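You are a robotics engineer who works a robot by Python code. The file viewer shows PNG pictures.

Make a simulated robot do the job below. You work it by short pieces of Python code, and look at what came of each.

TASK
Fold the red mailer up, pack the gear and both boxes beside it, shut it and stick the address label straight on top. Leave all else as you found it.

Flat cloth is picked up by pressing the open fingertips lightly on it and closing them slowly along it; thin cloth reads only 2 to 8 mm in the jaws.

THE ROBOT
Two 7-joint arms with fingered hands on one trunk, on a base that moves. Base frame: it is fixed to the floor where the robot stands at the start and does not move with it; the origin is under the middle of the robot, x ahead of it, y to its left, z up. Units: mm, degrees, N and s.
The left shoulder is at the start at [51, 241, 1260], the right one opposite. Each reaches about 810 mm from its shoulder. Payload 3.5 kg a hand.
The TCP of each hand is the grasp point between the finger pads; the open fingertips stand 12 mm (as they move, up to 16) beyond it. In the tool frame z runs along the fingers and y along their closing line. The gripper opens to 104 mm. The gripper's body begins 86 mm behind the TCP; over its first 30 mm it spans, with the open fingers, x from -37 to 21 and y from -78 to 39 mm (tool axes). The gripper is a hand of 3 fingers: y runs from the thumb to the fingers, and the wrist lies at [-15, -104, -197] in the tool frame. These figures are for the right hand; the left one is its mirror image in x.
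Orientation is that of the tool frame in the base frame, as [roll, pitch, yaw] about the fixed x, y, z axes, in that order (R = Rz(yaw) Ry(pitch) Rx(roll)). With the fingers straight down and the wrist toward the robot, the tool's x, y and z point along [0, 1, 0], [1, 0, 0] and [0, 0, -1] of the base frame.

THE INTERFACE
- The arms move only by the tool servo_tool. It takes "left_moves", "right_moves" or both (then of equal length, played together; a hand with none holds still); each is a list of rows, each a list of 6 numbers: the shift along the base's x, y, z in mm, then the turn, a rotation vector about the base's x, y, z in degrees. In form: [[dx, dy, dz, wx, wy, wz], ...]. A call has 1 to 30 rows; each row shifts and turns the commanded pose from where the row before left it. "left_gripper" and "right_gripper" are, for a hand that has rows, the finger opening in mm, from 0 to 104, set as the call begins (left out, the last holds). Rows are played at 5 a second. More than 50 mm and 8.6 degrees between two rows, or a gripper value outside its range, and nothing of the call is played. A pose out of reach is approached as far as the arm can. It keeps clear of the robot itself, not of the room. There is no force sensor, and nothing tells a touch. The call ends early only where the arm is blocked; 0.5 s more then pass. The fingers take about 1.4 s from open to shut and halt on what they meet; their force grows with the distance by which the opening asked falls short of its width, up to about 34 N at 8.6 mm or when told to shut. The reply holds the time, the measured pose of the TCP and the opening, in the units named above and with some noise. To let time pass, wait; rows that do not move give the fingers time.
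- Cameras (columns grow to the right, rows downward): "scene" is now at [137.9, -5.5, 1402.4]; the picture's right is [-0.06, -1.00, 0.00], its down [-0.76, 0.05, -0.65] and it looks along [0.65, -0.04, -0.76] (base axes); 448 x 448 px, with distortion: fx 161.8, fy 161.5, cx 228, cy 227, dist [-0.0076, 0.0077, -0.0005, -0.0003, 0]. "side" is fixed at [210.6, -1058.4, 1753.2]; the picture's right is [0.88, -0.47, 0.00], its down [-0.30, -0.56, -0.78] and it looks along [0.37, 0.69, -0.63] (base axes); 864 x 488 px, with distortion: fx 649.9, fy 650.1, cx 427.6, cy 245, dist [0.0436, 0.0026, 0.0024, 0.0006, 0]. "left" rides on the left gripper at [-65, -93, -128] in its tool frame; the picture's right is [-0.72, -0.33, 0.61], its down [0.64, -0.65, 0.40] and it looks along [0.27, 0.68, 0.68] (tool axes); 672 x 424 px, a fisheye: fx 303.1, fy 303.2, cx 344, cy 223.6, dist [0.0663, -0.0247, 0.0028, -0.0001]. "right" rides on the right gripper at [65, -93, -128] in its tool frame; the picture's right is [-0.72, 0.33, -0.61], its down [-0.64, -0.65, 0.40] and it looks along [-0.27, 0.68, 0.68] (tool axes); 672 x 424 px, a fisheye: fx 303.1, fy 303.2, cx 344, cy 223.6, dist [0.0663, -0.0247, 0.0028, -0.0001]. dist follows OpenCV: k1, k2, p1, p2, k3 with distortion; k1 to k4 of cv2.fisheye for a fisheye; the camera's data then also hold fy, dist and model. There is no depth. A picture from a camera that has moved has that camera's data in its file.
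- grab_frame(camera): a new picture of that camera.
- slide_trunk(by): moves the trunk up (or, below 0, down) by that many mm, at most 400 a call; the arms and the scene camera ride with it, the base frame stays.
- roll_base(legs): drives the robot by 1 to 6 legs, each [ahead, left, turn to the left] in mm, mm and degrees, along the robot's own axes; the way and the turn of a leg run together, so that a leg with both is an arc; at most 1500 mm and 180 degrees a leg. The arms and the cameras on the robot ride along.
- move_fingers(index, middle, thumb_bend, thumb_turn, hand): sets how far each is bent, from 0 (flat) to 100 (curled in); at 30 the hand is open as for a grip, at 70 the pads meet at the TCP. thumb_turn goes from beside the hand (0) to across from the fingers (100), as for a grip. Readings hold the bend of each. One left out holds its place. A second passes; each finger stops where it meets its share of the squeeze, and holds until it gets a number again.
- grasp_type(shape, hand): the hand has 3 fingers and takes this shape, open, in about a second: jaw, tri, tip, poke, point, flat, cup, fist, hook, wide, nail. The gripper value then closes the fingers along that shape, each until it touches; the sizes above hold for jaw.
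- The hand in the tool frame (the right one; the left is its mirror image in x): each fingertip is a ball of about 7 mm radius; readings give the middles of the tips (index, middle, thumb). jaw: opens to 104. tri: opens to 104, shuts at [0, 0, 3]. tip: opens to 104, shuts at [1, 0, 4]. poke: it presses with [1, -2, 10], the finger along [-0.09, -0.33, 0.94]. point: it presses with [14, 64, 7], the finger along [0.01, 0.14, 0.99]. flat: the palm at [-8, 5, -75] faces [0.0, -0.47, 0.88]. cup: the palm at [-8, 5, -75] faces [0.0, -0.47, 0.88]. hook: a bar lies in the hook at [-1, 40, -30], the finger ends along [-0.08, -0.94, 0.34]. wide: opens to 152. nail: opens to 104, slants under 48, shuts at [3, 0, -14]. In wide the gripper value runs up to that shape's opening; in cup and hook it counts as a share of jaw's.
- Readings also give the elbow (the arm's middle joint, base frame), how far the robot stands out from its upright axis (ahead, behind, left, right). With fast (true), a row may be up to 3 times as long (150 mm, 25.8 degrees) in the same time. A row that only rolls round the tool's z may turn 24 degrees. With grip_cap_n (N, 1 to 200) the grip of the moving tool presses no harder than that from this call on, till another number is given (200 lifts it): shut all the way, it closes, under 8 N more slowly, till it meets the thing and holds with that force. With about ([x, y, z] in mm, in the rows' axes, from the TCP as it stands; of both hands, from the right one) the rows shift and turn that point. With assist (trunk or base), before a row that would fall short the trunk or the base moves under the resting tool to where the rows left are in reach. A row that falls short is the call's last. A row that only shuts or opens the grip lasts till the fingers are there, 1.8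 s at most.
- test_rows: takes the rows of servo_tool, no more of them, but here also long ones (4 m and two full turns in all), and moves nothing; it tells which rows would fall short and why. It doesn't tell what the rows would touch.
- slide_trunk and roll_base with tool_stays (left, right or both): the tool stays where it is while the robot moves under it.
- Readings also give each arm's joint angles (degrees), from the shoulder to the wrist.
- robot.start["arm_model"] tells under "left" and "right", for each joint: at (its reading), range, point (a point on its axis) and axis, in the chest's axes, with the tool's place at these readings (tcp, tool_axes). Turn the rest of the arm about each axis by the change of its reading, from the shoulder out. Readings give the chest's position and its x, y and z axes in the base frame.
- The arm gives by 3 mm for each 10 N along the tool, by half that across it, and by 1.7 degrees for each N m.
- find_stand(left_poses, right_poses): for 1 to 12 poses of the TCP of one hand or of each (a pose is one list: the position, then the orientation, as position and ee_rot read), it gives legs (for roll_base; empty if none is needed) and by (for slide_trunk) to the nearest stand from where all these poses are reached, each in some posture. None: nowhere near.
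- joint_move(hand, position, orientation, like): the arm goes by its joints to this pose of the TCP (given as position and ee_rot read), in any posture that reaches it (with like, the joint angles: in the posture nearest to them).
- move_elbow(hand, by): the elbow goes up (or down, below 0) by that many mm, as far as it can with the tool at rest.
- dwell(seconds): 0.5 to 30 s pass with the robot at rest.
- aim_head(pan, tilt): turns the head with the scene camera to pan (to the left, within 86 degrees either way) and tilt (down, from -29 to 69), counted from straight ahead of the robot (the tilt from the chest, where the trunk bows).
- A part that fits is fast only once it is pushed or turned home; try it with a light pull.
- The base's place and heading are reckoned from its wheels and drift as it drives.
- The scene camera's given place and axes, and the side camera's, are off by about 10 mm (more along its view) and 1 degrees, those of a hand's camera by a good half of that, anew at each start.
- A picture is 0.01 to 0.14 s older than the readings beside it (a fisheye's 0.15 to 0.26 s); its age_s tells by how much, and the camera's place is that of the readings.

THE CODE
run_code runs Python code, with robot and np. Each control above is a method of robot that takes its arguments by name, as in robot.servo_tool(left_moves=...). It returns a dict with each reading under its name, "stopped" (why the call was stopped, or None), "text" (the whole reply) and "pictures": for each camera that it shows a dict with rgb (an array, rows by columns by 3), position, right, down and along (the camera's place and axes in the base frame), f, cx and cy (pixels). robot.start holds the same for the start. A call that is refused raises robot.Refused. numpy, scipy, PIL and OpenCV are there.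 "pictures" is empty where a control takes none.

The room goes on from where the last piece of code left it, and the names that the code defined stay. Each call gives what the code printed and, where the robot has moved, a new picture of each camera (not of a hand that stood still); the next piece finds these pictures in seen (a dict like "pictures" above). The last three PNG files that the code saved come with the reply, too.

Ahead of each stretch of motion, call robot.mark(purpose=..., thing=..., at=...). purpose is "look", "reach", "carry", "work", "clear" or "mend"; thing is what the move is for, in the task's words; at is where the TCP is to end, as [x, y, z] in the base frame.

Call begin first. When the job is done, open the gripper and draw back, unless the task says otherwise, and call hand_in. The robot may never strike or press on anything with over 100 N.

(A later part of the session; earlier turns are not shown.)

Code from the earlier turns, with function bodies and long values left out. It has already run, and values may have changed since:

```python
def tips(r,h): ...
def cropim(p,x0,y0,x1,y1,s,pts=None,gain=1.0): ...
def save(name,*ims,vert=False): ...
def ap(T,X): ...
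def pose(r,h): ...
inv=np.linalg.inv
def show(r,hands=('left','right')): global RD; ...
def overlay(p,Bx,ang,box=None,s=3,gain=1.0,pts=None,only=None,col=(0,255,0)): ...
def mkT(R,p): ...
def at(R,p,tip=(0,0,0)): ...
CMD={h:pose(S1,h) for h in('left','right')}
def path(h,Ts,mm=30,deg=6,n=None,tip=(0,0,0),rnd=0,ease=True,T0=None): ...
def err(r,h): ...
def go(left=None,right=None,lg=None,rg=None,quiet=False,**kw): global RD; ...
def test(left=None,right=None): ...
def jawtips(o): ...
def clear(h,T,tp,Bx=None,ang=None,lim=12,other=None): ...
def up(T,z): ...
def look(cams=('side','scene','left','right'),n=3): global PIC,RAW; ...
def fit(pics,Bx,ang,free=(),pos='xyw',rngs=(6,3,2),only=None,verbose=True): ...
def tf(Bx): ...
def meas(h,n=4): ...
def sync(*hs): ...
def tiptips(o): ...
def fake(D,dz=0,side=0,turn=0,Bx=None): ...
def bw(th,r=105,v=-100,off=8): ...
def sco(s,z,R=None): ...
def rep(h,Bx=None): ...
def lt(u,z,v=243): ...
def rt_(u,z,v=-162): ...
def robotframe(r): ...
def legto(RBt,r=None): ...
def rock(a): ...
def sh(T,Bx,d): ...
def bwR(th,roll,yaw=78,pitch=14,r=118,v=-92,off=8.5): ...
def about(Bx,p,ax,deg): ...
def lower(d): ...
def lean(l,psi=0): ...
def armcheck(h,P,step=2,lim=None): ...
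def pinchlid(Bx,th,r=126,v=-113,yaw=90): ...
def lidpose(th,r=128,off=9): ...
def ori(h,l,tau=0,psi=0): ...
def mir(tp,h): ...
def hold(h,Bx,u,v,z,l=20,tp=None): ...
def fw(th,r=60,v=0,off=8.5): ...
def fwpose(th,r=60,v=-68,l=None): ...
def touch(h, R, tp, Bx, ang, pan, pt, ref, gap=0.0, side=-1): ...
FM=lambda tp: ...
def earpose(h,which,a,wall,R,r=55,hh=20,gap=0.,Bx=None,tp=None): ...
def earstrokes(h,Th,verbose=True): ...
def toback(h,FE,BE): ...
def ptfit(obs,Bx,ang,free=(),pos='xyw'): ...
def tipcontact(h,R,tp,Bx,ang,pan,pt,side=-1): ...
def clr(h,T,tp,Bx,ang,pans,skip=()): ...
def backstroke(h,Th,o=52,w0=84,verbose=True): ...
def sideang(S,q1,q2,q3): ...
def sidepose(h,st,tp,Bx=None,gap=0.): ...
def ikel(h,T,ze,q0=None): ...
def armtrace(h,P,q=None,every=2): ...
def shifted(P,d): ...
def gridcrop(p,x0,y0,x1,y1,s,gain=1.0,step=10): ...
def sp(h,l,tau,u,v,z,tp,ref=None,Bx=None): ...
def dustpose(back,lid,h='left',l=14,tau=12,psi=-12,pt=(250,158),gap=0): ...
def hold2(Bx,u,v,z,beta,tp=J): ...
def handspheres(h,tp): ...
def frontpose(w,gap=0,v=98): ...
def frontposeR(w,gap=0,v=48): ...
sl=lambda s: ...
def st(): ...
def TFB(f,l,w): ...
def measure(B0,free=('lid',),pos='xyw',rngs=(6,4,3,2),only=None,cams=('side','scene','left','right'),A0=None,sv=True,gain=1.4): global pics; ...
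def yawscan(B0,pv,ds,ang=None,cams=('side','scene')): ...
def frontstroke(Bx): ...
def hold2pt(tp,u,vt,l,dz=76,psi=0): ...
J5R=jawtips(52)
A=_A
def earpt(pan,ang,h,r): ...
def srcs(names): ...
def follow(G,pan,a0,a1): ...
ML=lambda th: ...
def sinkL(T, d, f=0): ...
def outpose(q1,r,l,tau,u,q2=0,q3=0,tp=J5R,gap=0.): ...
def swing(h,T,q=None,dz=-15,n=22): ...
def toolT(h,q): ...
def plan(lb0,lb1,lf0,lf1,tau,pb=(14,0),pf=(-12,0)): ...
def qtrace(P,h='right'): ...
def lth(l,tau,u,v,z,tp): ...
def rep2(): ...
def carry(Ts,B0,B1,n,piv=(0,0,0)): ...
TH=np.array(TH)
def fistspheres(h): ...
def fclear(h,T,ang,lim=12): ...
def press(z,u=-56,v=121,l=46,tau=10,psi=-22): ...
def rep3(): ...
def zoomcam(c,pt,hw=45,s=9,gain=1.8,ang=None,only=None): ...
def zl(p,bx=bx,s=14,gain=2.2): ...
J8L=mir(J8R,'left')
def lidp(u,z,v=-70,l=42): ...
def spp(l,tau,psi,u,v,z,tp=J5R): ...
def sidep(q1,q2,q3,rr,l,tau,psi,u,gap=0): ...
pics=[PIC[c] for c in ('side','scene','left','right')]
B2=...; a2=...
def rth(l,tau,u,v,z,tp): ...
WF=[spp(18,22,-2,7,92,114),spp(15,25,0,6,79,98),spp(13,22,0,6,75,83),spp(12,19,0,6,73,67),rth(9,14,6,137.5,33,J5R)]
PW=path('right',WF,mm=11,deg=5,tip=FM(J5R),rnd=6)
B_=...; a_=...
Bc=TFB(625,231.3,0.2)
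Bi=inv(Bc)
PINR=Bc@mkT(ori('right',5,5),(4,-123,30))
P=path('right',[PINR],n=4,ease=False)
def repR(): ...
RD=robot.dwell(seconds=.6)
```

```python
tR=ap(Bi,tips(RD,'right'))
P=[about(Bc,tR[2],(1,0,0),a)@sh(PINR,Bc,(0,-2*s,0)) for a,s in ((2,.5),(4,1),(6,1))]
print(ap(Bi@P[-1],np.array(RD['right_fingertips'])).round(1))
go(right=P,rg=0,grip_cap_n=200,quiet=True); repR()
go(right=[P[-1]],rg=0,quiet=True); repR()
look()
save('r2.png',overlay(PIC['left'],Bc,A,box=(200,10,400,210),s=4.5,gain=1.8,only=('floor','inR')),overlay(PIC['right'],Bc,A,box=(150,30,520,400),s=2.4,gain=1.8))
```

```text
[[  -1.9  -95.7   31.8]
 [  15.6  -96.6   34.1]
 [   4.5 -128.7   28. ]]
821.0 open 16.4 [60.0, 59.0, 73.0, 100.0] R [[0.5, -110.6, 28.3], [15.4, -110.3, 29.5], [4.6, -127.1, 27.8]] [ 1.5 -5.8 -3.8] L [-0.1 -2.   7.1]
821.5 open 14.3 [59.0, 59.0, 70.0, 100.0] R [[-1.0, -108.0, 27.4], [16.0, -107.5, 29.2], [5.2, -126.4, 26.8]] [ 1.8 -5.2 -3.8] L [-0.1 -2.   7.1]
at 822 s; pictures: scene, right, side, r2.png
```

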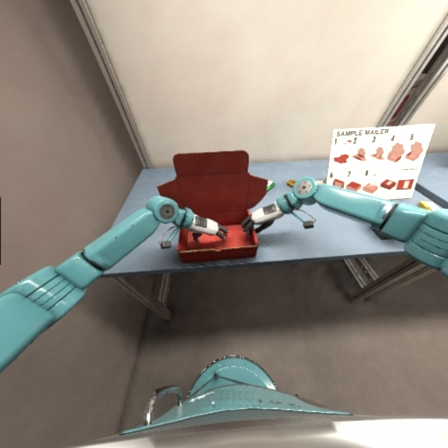

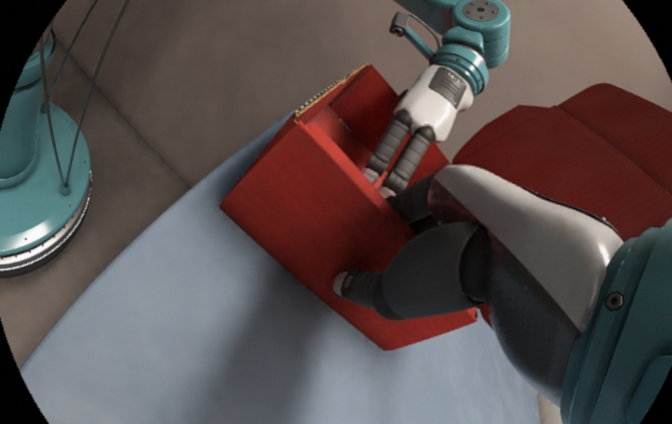

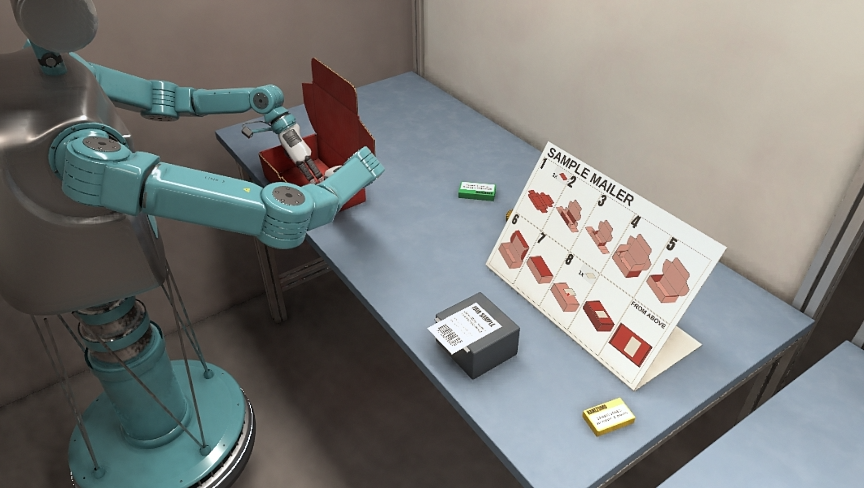

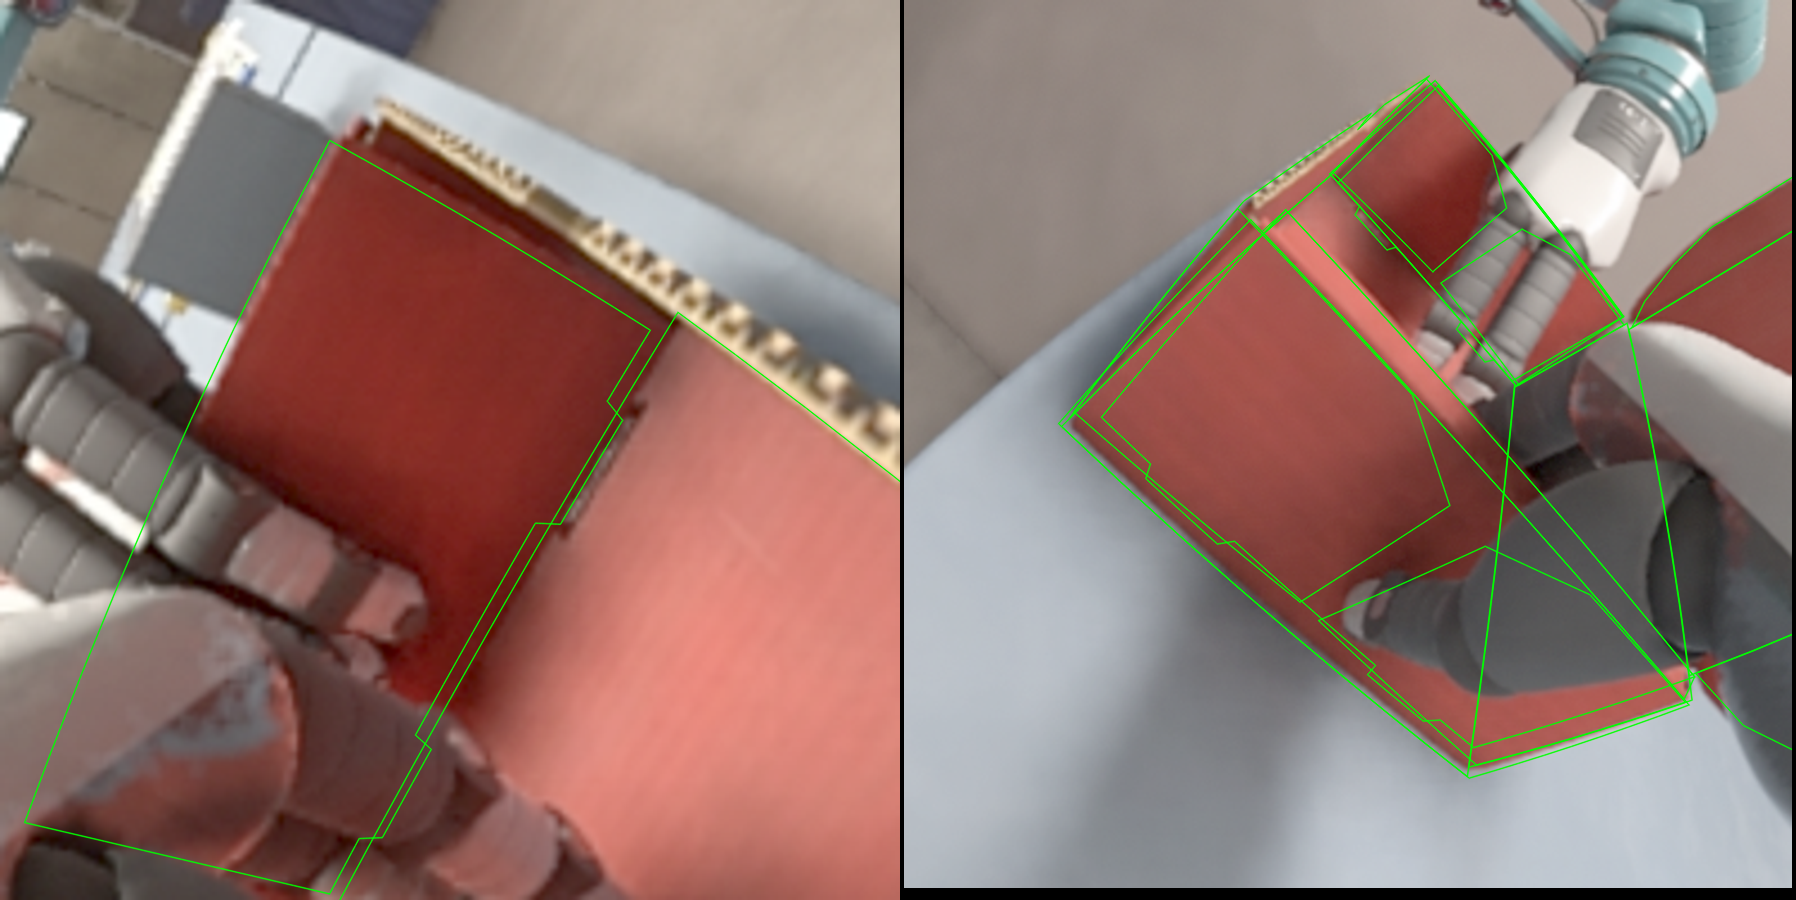

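```python
tR=ap(Bi,tips(RD,'right')); pc=(FM(tR)+tR[2])/2; T0=CMD['right'].copy()
PRl=[about(Bc,pc,(0,1,0),8*s)@sh(T0,Bc,(1*s,-4.5*s,-4.5*s)) for s in (.35,.75,1)]
go(right=PRl,quiet=True); repR()
go(right=[PRl[-1]],rg=6,quiet=True); repR()
B_,a_=measure(sh(Bc,Bc,(0,4,0)),free=('lid',),only=('floor','back','front','lid','tuck','dustL','dustR','outR','outL'),sv=False)
Bc=B_.copy(); Bi=inv(Bc); A.update(lid=a_['lid']); repR()
THL=TH*[-1,1,1]
def pressL(z,u=-58,v=-123,l=46,tau=10,psi=-22): return Bc@at(ori('left',l,tau,psi),(u,v,z),THL)
HOVL=Bc@at(ori('left',40,8,-18),(-66,-55,140),THL)
T0L=CMD['left'].copy()
PH=[up(T0L,5),up(T0L,18)]+path('left',[up(T0L,100),HOVL],mm=34,deg=7.5,rnd=22,T0=up(T0L,18))
J4L=mir(jawtips(40),'left')
for i,T in enumerate(PH): tp=mir(jawtips(max(40,84-9*i)),'left'); print(i,ap(Bi@T,tp).round().astype(int).tolist(),clear('left',T,tp,Bc,A,lim=10,other=(pose(RD,'right'),np.array(RD['right_fingertips']))))
print(fclear('left',pressL(82),{**A,'topR':90,'inR':90}))
test(left=PH+path('left',[pressL(112),pressL(68)],T0=HOVL)); armtrace('left',PH+[pressL(100),pressL(70)],every=4)
```

```text
822.5 open 14.5 [58.0, 58.0, 70.0, 100.0] R [[-1.1, -108.7, 28.9], [17.4, -108.2, 29.1], [4.9, -127.1, 27.8]] [ 0.2 -1.8  1. ] L [-0.3 -1.8  7. ]
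822.9 open 14.6 [58.0, 58.0, 70.0, 100.0] R [[-1.1, -108.7, 28.7], [17.4, -108.2, 29.0], [4.9, -127.1, 27.7]] [ 0.2 -1.8  0.9] L [-0.3 -1.9  7. ]
fit {'x': np.float64(-0.6), 'y': np.float64(0.7), 'w': np.float64(0.4), 'lid': np.float64(-1.0)} sd [0.2 0.1 0.1 0.1] n [161, 235, 9, 153] med 0.44 {'back': 87, 'lid': np.float64(0.5), 'ebL': 90, 'ebR': 90, 'front': 86.5, 'efL': 90, 'efR': 90, 'outL': 90, 'topL': 86, 'inL': 94, 'outR': 90, 'topR': 58, 'inR': 122}
(array([624.4, 236. , 803.2]), array([0.  , 0.  , 0.63]))
822.9 open 14.6 [58.0, 58.0, 70.0, 100.0] R [[-1.4, -113.4, 28.7], [17.1, -113.0, 29.0], [4.5, -131.9, 27.7]] [ 0.2 -1.8  0.9] L [-0.3 -1.9  7. ]
0 [[2, -16, 5], [18, -17, 9], [11, 82, 5]] {'table': (-1, 'thumb3'), 'floor': (-3, 'thumb3')}
1 [[2, -12, 18], [18, -13, 22], [10, 77, 18]] {}
2 [[2, -7, 35], [19, -8, 39], [10, 73, 36]] {}
3 [[2, -3, 64], [19, -4, 68], [10, 68, 65]] {}
4 [[1, -1, 92], [18, -2, 97], [8, 61, 94]] {}
5 [[-7, -13, 107], [9, -12, 113], [-3, 42, 109]] {}
6 [[-15, -29, 114], [0, -28, 121], [-15, 26, 115]] {}
7 [[-23, -45, 122], [-9, -43, 130], [-27, 9, 122]] {}
8 [[-32, -61, 129], [-18, -58, 139], [-38, -7, 128]] {}
9 [[-36, -69, 133], [-23, -66, 143], [-44, -15, 132]] {}
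{'front': (9.2, 'thumb2'), 'efR': (2.4, 'thumb3'), 'outR': (0.5, 'thumb3'), 'topR': (0.2, 'thumb3'), 'inR': (0.2, 'thumb3'), 'hand': (16.5, 'middle1/palm')}
left every row is in reach
left fingertips at the last pose, as now bent (base frame): [[592.0, 151.0, 871.0], [602.0, 156.0, 883.0], [558.0, 244.0, 865.0]]
0 elb [382. 560. 987.] wr [ 595.  378. 1003.] q [ 56.  24. -54.  83.  69. -61. -56.] 0.0
4 elb [ 400.  569. 1018.] wr [ 589.  376. 1091.] q [ 63.  26. -52.  92.  70. -69. -46.] 0.0
8 elb [380. 537. 974.] wr [ 459.  296. 1091.] q [ 54.  20. -57. 117.  25. -72. -15.] 0.0
11 elb [357. 470. 939.] wr [ 434.  209. 1006.] q [ 47.   7. -68. 103.  -3. -63.  -7.] 0.0
at 823 s; pictures: scene, right, side
```

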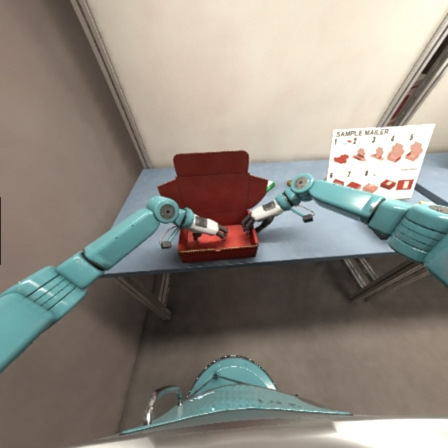

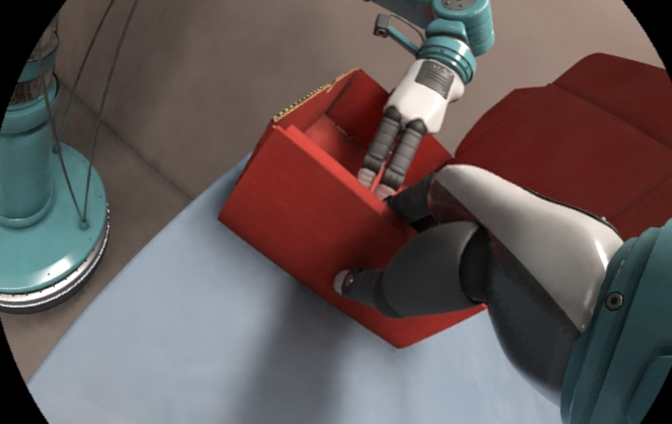

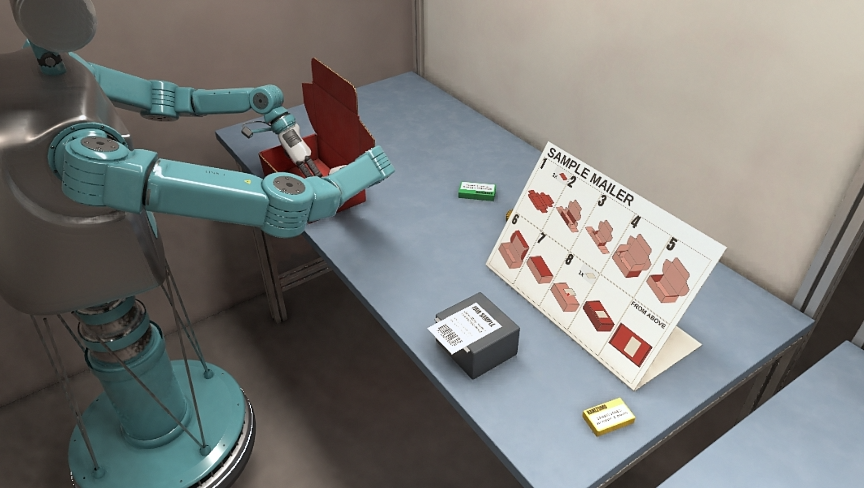

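```python
import time
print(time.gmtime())
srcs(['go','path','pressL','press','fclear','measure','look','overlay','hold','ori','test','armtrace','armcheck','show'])
print(np.round(PH,1)); print(np.round(HOVL,1)); print(np.round(THL,1))
print(A)
show()
```

```text
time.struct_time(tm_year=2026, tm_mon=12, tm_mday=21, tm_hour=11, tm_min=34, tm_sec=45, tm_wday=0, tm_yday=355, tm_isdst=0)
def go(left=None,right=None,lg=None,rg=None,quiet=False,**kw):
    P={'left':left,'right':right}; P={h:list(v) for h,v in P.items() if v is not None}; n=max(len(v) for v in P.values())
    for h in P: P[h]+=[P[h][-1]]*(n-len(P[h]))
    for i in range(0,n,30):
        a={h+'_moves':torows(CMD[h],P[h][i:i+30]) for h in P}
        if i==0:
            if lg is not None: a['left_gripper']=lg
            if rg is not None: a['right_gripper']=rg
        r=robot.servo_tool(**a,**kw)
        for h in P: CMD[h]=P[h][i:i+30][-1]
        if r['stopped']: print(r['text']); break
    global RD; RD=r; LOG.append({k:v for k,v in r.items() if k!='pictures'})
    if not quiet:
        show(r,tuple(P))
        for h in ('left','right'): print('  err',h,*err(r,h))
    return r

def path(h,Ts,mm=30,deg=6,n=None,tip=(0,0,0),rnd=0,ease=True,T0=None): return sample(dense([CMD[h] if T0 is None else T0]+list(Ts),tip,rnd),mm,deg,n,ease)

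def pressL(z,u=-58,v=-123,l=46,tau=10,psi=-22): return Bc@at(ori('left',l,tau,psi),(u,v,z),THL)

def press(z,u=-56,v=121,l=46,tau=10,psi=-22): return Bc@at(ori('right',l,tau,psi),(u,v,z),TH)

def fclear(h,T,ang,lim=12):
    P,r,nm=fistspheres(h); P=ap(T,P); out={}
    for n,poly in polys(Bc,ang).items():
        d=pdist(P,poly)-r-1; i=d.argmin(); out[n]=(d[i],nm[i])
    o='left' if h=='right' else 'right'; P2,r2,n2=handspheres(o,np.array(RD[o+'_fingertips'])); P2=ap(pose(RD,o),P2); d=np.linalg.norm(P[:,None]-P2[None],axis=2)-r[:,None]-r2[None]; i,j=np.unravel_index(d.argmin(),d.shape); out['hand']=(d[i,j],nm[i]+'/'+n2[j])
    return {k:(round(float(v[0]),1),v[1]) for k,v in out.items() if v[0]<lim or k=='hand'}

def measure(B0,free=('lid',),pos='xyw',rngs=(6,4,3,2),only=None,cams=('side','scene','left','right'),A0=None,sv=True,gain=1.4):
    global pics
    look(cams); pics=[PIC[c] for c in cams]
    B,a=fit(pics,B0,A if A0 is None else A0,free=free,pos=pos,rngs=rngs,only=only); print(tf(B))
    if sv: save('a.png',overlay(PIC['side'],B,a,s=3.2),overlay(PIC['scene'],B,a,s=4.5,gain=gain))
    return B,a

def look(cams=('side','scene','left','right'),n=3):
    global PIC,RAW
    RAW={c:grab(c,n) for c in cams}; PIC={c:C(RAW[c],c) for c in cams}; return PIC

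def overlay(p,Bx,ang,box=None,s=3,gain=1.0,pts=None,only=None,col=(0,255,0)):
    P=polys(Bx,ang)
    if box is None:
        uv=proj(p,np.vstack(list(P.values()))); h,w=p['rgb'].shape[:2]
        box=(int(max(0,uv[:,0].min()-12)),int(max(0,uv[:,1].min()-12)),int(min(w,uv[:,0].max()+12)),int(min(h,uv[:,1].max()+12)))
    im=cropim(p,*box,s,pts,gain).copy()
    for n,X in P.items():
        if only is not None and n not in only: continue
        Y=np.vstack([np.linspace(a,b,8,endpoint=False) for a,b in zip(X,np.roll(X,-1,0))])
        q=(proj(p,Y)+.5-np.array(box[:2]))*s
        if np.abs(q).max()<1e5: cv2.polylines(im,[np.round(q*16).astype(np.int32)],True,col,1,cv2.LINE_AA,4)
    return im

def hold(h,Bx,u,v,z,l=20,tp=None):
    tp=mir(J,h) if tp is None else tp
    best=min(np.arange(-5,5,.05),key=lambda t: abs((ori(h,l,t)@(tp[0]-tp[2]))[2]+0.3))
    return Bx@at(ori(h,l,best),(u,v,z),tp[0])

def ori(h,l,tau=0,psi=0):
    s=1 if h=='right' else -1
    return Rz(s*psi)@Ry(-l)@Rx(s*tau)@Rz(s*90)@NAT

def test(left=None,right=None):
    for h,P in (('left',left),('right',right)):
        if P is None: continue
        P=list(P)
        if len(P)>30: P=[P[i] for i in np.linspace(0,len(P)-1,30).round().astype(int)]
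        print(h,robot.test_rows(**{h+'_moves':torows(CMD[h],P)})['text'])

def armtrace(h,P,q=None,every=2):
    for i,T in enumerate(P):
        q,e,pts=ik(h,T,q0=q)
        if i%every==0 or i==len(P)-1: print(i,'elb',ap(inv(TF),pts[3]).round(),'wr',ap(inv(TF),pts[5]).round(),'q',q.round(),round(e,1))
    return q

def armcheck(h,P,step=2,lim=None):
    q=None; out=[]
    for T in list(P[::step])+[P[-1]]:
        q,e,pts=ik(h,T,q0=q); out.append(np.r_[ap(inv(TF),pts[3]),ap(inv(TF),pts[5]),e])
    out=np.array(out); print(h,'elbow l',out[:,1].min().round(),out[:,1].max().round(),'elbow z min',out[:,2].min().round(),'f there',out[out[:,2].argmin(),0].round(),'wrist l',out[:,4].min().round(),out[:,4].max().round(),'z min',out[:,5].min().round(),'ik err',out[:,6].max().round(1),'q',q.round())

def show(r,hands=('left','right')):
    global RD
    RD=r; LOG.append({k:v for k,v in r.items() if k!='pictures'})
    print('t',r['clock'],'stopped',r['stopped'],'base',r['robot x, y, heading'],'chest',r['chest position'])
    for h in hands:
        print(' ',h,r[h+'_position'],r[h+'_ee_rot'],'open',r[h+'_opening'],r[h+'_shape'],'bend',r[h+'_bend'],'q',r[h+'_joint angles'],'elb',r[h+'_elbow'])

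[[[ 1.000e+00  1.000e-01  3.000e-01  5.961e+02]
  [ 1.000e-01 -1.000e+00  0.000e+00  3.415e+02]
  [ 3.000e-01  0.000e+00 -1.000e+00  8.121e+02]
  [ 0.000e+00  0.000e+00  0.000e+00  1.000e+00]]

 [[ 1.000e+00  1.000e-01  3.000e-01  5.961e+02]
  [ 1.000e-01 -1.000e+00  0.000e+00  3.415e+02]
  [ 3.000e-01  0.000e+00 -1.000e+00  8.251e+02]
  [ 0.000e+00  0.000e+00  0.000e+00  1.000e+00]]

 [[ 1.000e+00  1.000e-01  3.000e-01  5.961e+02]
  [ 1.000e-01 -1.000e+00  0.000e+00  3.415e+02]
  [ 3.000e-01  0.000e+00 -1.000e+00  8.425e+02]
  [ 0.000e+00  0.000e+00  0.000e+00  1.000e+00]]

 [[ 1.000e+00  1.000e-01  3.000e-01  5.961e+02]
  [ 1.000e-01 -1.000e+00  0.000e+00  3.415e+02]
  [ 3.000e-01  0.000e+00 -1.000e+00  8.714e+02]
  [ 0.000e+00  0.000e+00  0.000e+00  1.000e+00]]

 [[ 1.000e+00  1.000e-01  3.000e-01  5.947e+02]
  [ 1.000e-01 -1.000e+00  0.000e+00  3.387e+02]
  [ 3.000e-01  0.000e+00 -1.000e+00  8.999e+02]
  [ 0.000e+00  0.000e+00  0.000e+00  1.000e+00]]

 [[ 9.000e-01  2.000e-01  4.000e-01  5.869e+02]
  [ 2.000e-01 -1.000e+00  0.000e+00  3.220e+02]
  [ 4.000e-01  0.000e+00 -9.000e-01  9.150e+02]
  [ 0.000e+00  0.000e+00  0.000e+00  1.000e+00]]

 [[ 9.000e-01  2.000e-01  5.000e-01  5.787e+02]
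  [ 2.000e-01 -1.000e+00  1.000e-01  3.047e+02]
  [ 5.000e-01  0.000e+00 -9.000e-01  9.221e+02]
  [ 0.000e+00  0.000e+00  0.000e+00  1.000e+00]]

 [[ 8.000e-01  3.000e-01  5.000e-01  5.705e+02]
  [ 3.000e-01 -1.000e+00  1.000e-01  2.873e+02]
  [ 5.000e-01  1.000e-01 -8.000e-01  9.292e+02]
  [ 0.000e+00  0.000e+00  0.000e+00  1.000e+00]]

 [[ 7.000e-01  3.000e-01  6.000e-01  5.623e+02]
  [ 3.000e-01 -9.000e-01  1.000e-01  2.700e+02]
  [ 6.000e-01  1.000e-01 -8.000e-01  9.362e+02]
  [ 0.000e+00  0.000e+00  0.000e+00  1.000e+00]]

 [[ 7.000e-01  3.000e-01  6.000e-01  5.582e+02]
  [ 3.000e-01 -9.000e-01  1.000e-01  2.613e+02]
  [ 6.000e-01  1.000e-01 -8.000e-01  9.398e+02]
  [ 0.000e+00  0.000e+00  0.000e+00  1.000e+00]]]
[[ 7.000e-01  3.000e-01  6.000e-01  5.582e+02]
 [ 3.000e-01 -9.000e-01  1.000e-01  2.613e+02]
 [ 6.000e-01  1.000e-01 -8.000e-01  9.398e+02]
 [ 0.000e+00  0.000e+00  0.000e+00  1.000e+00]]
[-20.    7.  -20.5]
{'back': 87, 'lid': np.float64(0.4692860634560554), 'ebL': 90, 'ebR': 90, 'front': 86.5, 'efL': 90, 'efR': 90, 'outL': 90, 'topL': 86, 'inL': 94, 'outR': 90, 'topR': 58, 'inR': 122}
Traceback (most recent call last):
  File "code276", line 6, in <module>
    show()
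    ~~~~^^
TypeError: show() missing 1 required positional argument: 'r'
at 823 s; pictures: none, as the robot has not moved
```

```python
np.set_printoptions(suppress=True,linewidth=160)
robot.mark(purpose='reach',thing='right wall top of the red mailer',at=[float(x) for x in pressL(94)[:3,3]])
r=go(left=PH,lg=40)
r=robot.grasp_type(shape='fist',hand='left'); show(r,('left',))
Bn,an=measure(Bc,free=('lid','topR'),pos='xyw')
print(an)
save('b.png',cropim(PIC['right'],0,0,672,424,1.4),cropim(PIC['left'],0,0,672,424,1.4))
```

```text
t 825.4 stopped None base [48.6, 226.6, 5.5] chest [109.4, 237.0, 1172.7]
  left [556.1, 261.3, 940.5] [171.9, -39.6, 25.5] open 38.3 jaw bend [55.0, 54.0, 55.0, 100.0] q [55.4, 19.8, -60.6, 119.7, 19.7, -72.7, -9.7] elb [322.8, 575.8, 978.1]
  err left [-2.1 -0.   0.7] [-0.2  0.3  0. ]
  err right [ 1.3 -0.7  0.4] [-0.  -0.2  0.3]
t 827.0 stopped None base [48.6, 226.6, 5.5] chest [109.3, 237.0, 1172.8]
  left [556.1, 261.4, 940.4] [171.9, -39.6, 25.5] open 0.3 fist bend [97.0, 96.0, 88.0, 64.0] q [55.4, 19.8, -60.6, 119.7, 19.9, -72.7, -9.7] elb [322.8, 575.8, 978.1]
fit {'x': np.float64(-2.5), 'y': np.float64(-0.7), 'w': np.float64(-0.1), 'lid': np.float64(-0.7), 'topR': np.float64(0.7)} sd [0.1 0.2 0.1 0.2 0.6] n [243, 282, 124, 222] med 0.73 {'back': 87, 'lid': np.float64(-0.3), 'ebL': 90, 'ebR': 90, 'front': 86.5, 'efL': 90, 'efR': 90, 'outL': 90, 'topL': 86, 'inL': 94, 'outR': 90, 'topR': np.float64(58.7), 'inR': 122}
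(array([621.9, 235.3, 803.2]), array([0.  , 0.  , 0.57]))
{'back': 87, 'lid': np.float64(-0.26663434464090185), 'ebL': 90, 'ebR': 90, 'front': 86.5, 'efL': 90, 'efR': 90, 'outL': 90, 'topL': 86, 'inL': 94, 'outR': 90, 'topR': np.float64(58.65772018979629), 'inR': 122}
at 827 s; pictures: scene, left, side, a.png, b.png
```

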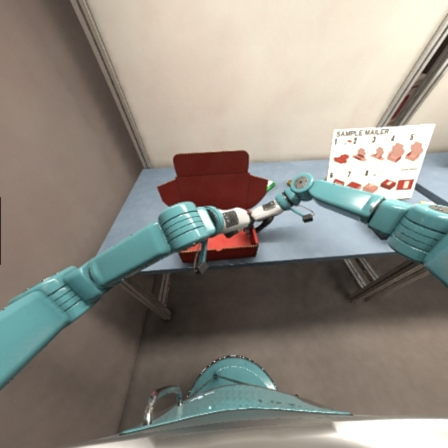

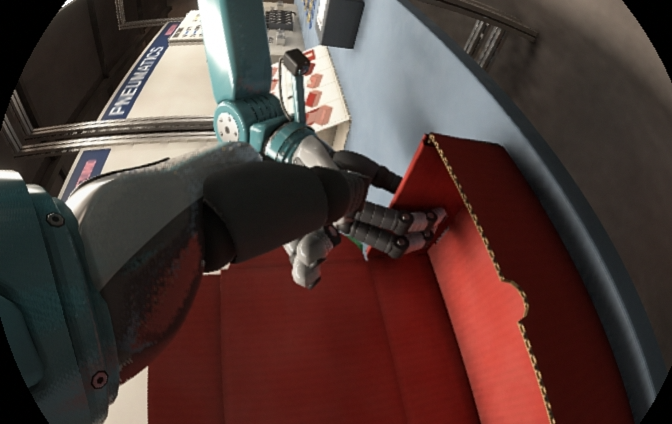

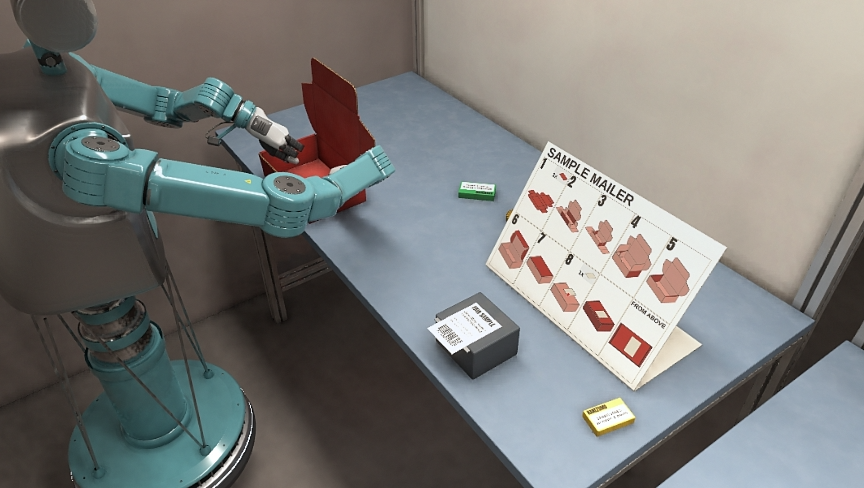

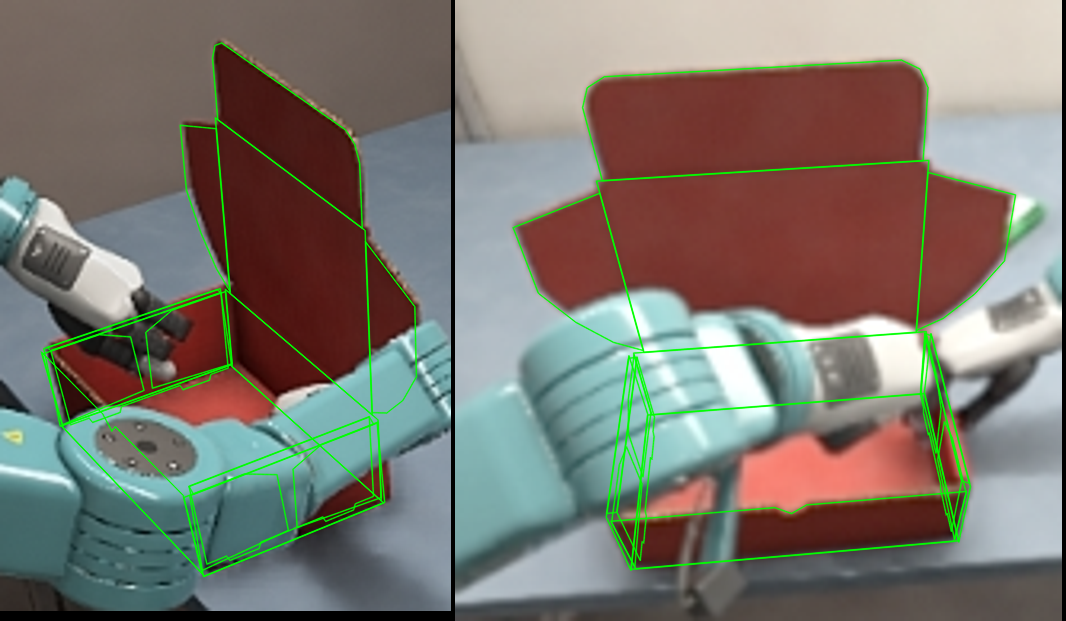

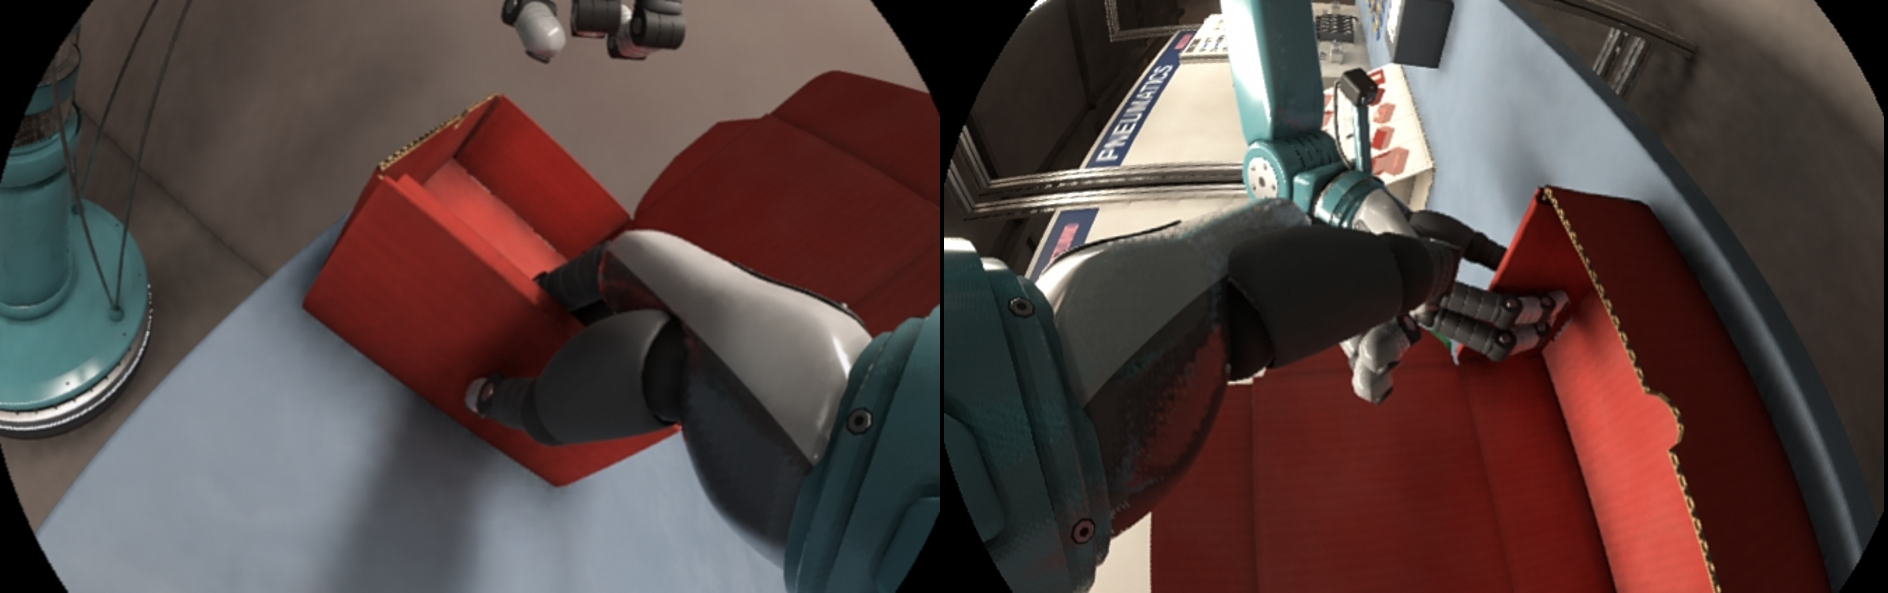

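```python
Bc=TFB(623.0,235.6,0.57); Bi=inv(Bc)
for z in (112,94,86,78): print(z,fclear('left',pressL(z),A))
P=path('left',[pressL(112),pressL(94)],mm=25)
print(len(P)); test(left=P); armcheck('left',P)
print([fclear('left',T,A,lim=6) for T in P[::2]])
```

```text
112 {'hand': (28.2, 'middle1/palm')}
94 {'topR': (8.5, 'thumb3'), 'inR': (8.5, 'thumb3'), 'hand': (20.8, 'middle1/palm')}
86 {'efR': (6.4, 'thumb3'), 'outR': (4.5, 'thumb3'), 'topR': (0.5, 'thumb3'), 'inR': (0.5, 'thumb3'), 'hand': (19.2, 'middle1/palm')}
78 {'front': (6.2, 'thumb2'), 'efR': (-1.5, 'thumb3'), 'outR': (-3.5, 'thumb3'), 'topR': (-7.3, 'thumb3'), 'inR': (-7.3, 'thumb3'), 'hand': (18.9, 'middle1/palm')}
5
left every row is in reach
left fingertips at the last pose, as now bent (base frame): [[529.0, 189.0, 929.0], [539.0, 196.0, 940.0], [554.0, 166.0, 900.0]]
left elbow l 472.0 523.0 elbow z min 954.0 f there 375.0 wrist l 208.0 270.0 z min 1030.0 ik err 0.0 q [ 52.   8. -69. 106.  -0. -67.  -5.]
[{'hand': (59.1, 'thumb3/index1')}, {'hand': (35.5, 'thumb3/palm')}, {'hand': (20.8, 'middle1/palm')}]
at 827 s; pictures: scene, side
```

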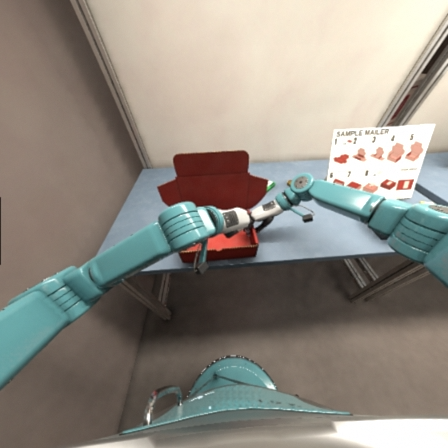

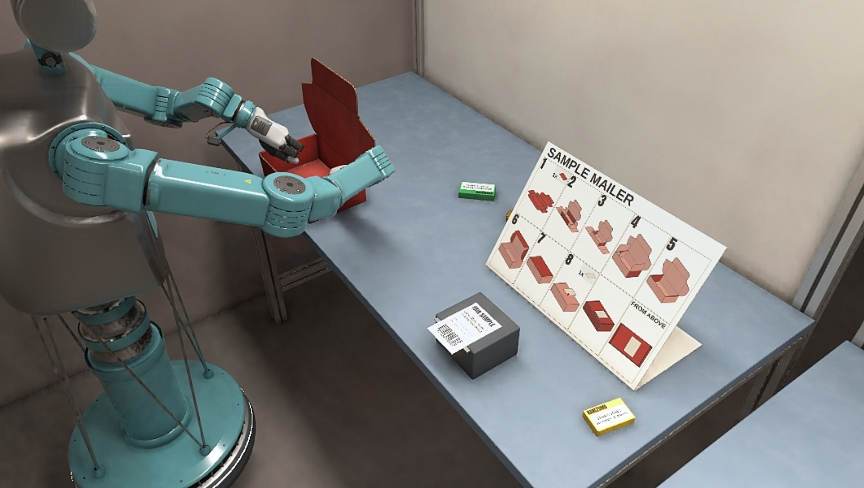

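```python
r=go(left=P)
def tipB(h): 
    return ap(Bi@pose(RD,h),np.array(RD[h+'_fingertips'])).round(1)
print(tipB('left'),tipB('right'))
look(('right','left','scene'))
th=ap(pose(RD,'left'),[THL])[0]; print(ap(Bi,[th]))
save('b.png',cropim(PIC['right'],200,20,480,300,3.2),cropim(PIC['left'],250,80,530,360,3.2))
```

```text
t 828.4 stopped None base [48.6, 226.6, 5.5] chest [109.4, 237.0, 1172.7]
  left [572.9, 194.8, 897.0] [170.3, -45.9, 28.9] open 0.3 fist bend [100.0, 100.0, 85.0, 84.0] q [51.7, 7.9, -68.7, 106.0, 0.3, -67.4, -5.6] elb [314.2, 513.0, 956.4]
  err left [ 0.  -0.8  0.3] [ 0.1  0.2 -0.3]
  err right [ 0.8 -0.5  0.3] [-0.  -0.   0.4]
[[ -78.6 -112.4  128. ]
 [ -69.  -106.3  138.9]
 [ -53.7 -134.4   94.1]] [[   0.5 -113.    28.6]
 [  17.9 -112.2   29.6]
 [   6.8 -129.3   26.7]]
[[ -58.12678286 -123.6390054    94.32050644]]
at 828 s; pictures: scene, left, side, b.png
```

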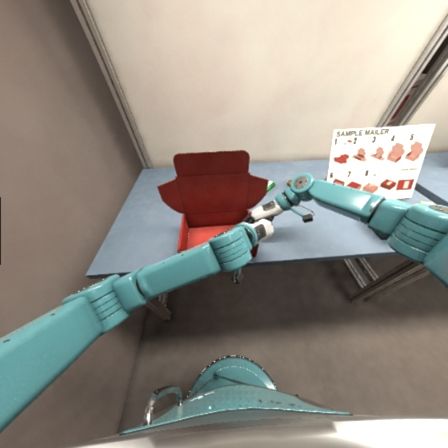

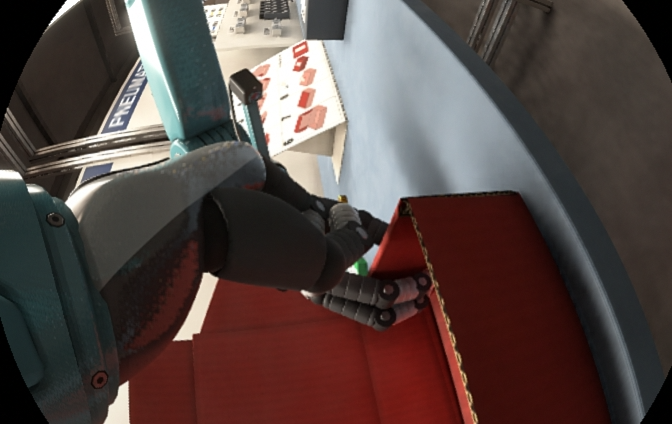

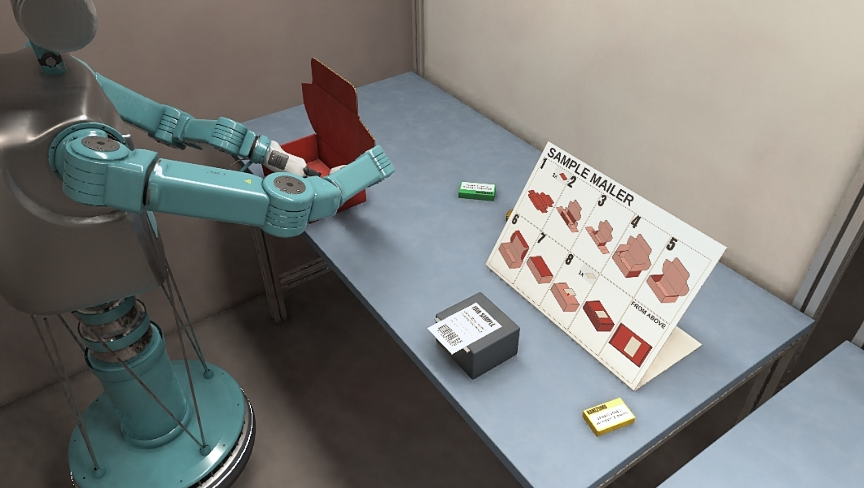

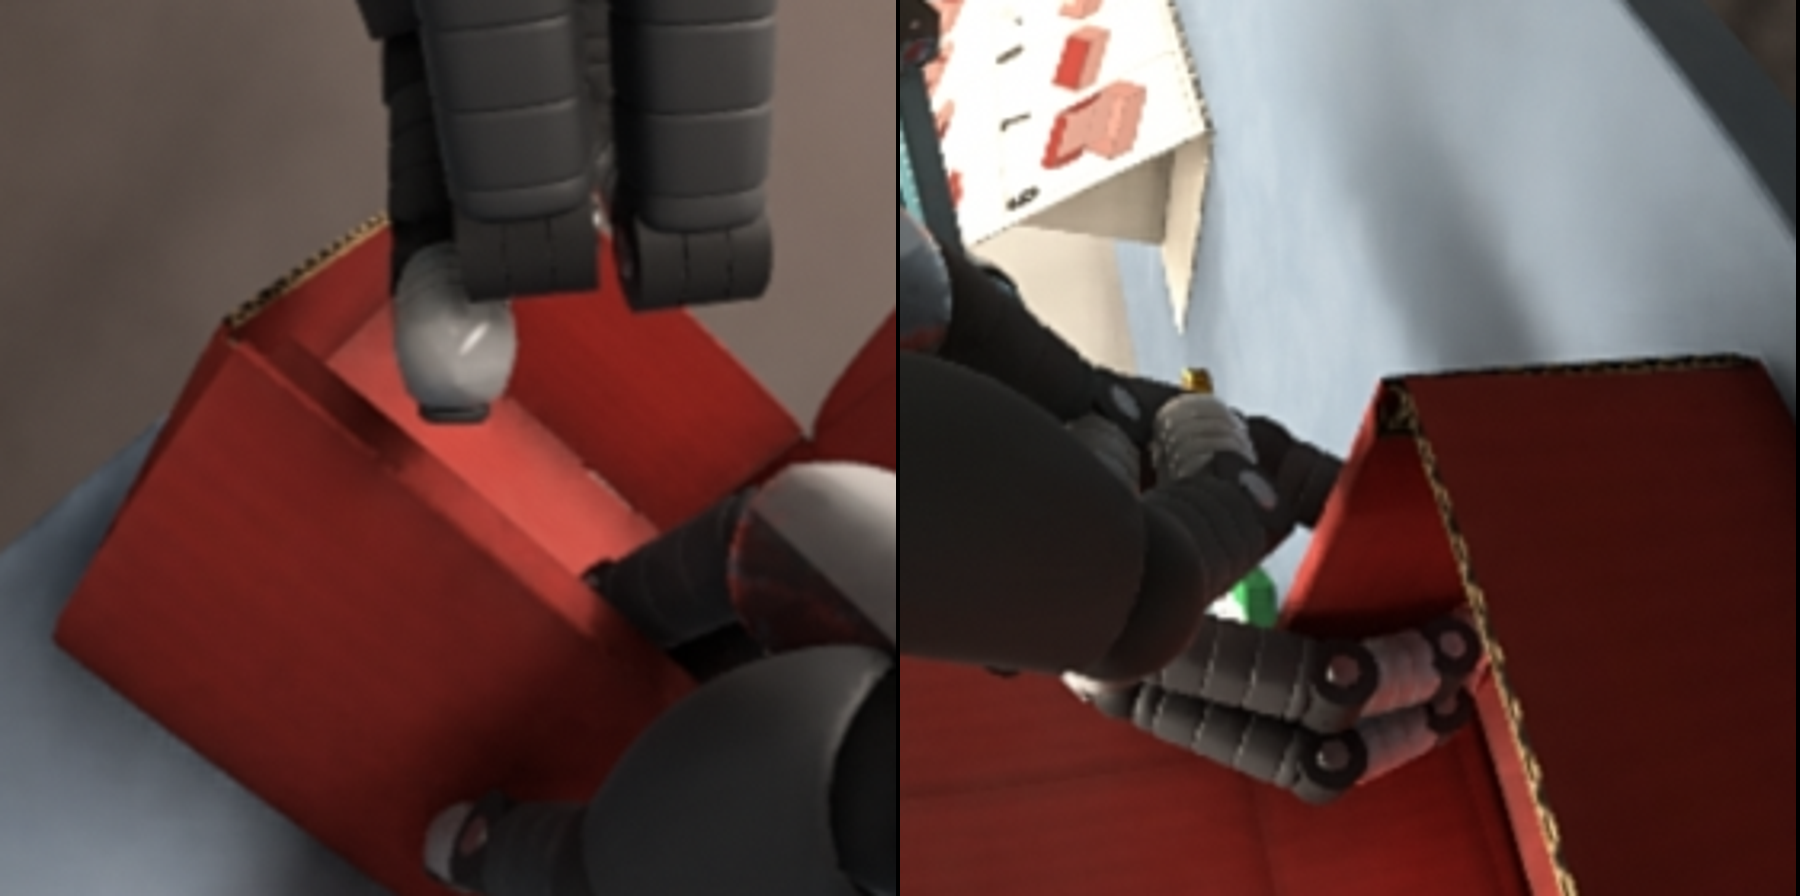

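```python
pts=np.array([ap(pressL(z),[THL])[0] for z in (94,86,78)])
tp=ap(pose(RD,'left'),np.array(RD['left_fingertips']))[2:3]
save('b.png',overlay(PIC['right'],Bc,A,box=(200,20,480,300),s=3.2,pts=np.vstack([pts,tp]),only=['topR','outR','front']),overlay(PIC['left'],Bc,A,box=(300,150,480,330),s=5,gain=1.6,pts=np.vstack([pts,tp]),only=['topR','outR','front']))
```

```text
at 828 s; pictures: b.png
```

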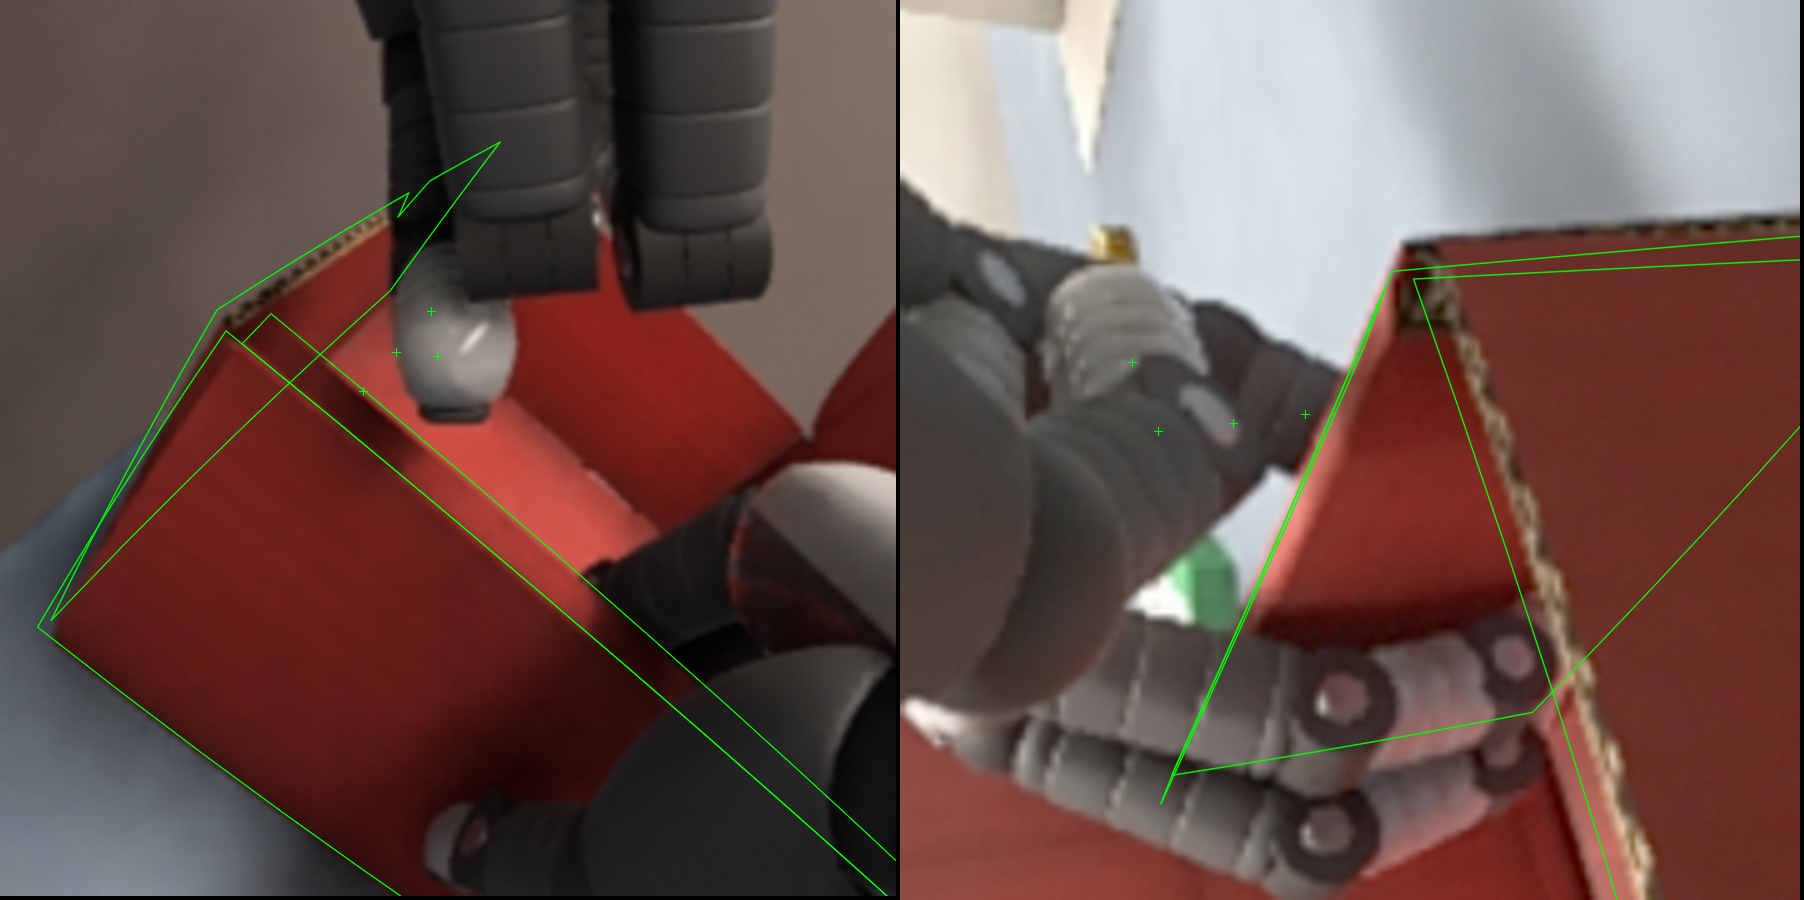

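```python
robot.mark(purpose='work',thing='right inner wall of the red mailer (press its top down)',at=[float(x) for x in pressL(77)[:3,3]])
ims=[cropim(PIC['right'],240,80,440,280,3)]
r=go(left=[pressL(z,v=-124) for z in (88,83,80,77)])
print(ap(Bi@pose(RD,'left'),[THL]).round(1),tipB('left')[2],tipB('right'))
look(('right','left','scene'))
ims.append(cropim(PIC['right'],240,80,440,280,3)); ims.append(cropim(PIC['left'],300,150,500,350,3,None,1.6))
save('b.png',*ims)
```

```text
t 829.7 stopped None base [48.6, 226.5, 5.5] chest [109.1, 237.0, 1172.8]
  left [572.2, 194.0, 883.5] [170.0, -45.6, 29.0] open 0.3 fist bend [100.0, 100.0, 87.0, 86.0] q [50.2, 8.1, -69.3, 104.7, -1.2, -65.2, -4.9] elb [309.3, 511.2, 948.2]
  err left [-0.8 -0.6  3.8] [-0.2  0.3 -0.4]
  err right [ 0.8 -0.7  0.2] [ 0.1 -0.2  0.3]
[[ -58.9 -124.3   81. ]] [ -54.6 -135.9   83.9] [[   0.5 -113.2   28.5]
 [  17.9 -112.5   29.6]
 [   5.9 -131.1   25.9]]
at 830 s; pictures: scene, left, side, b.png
```

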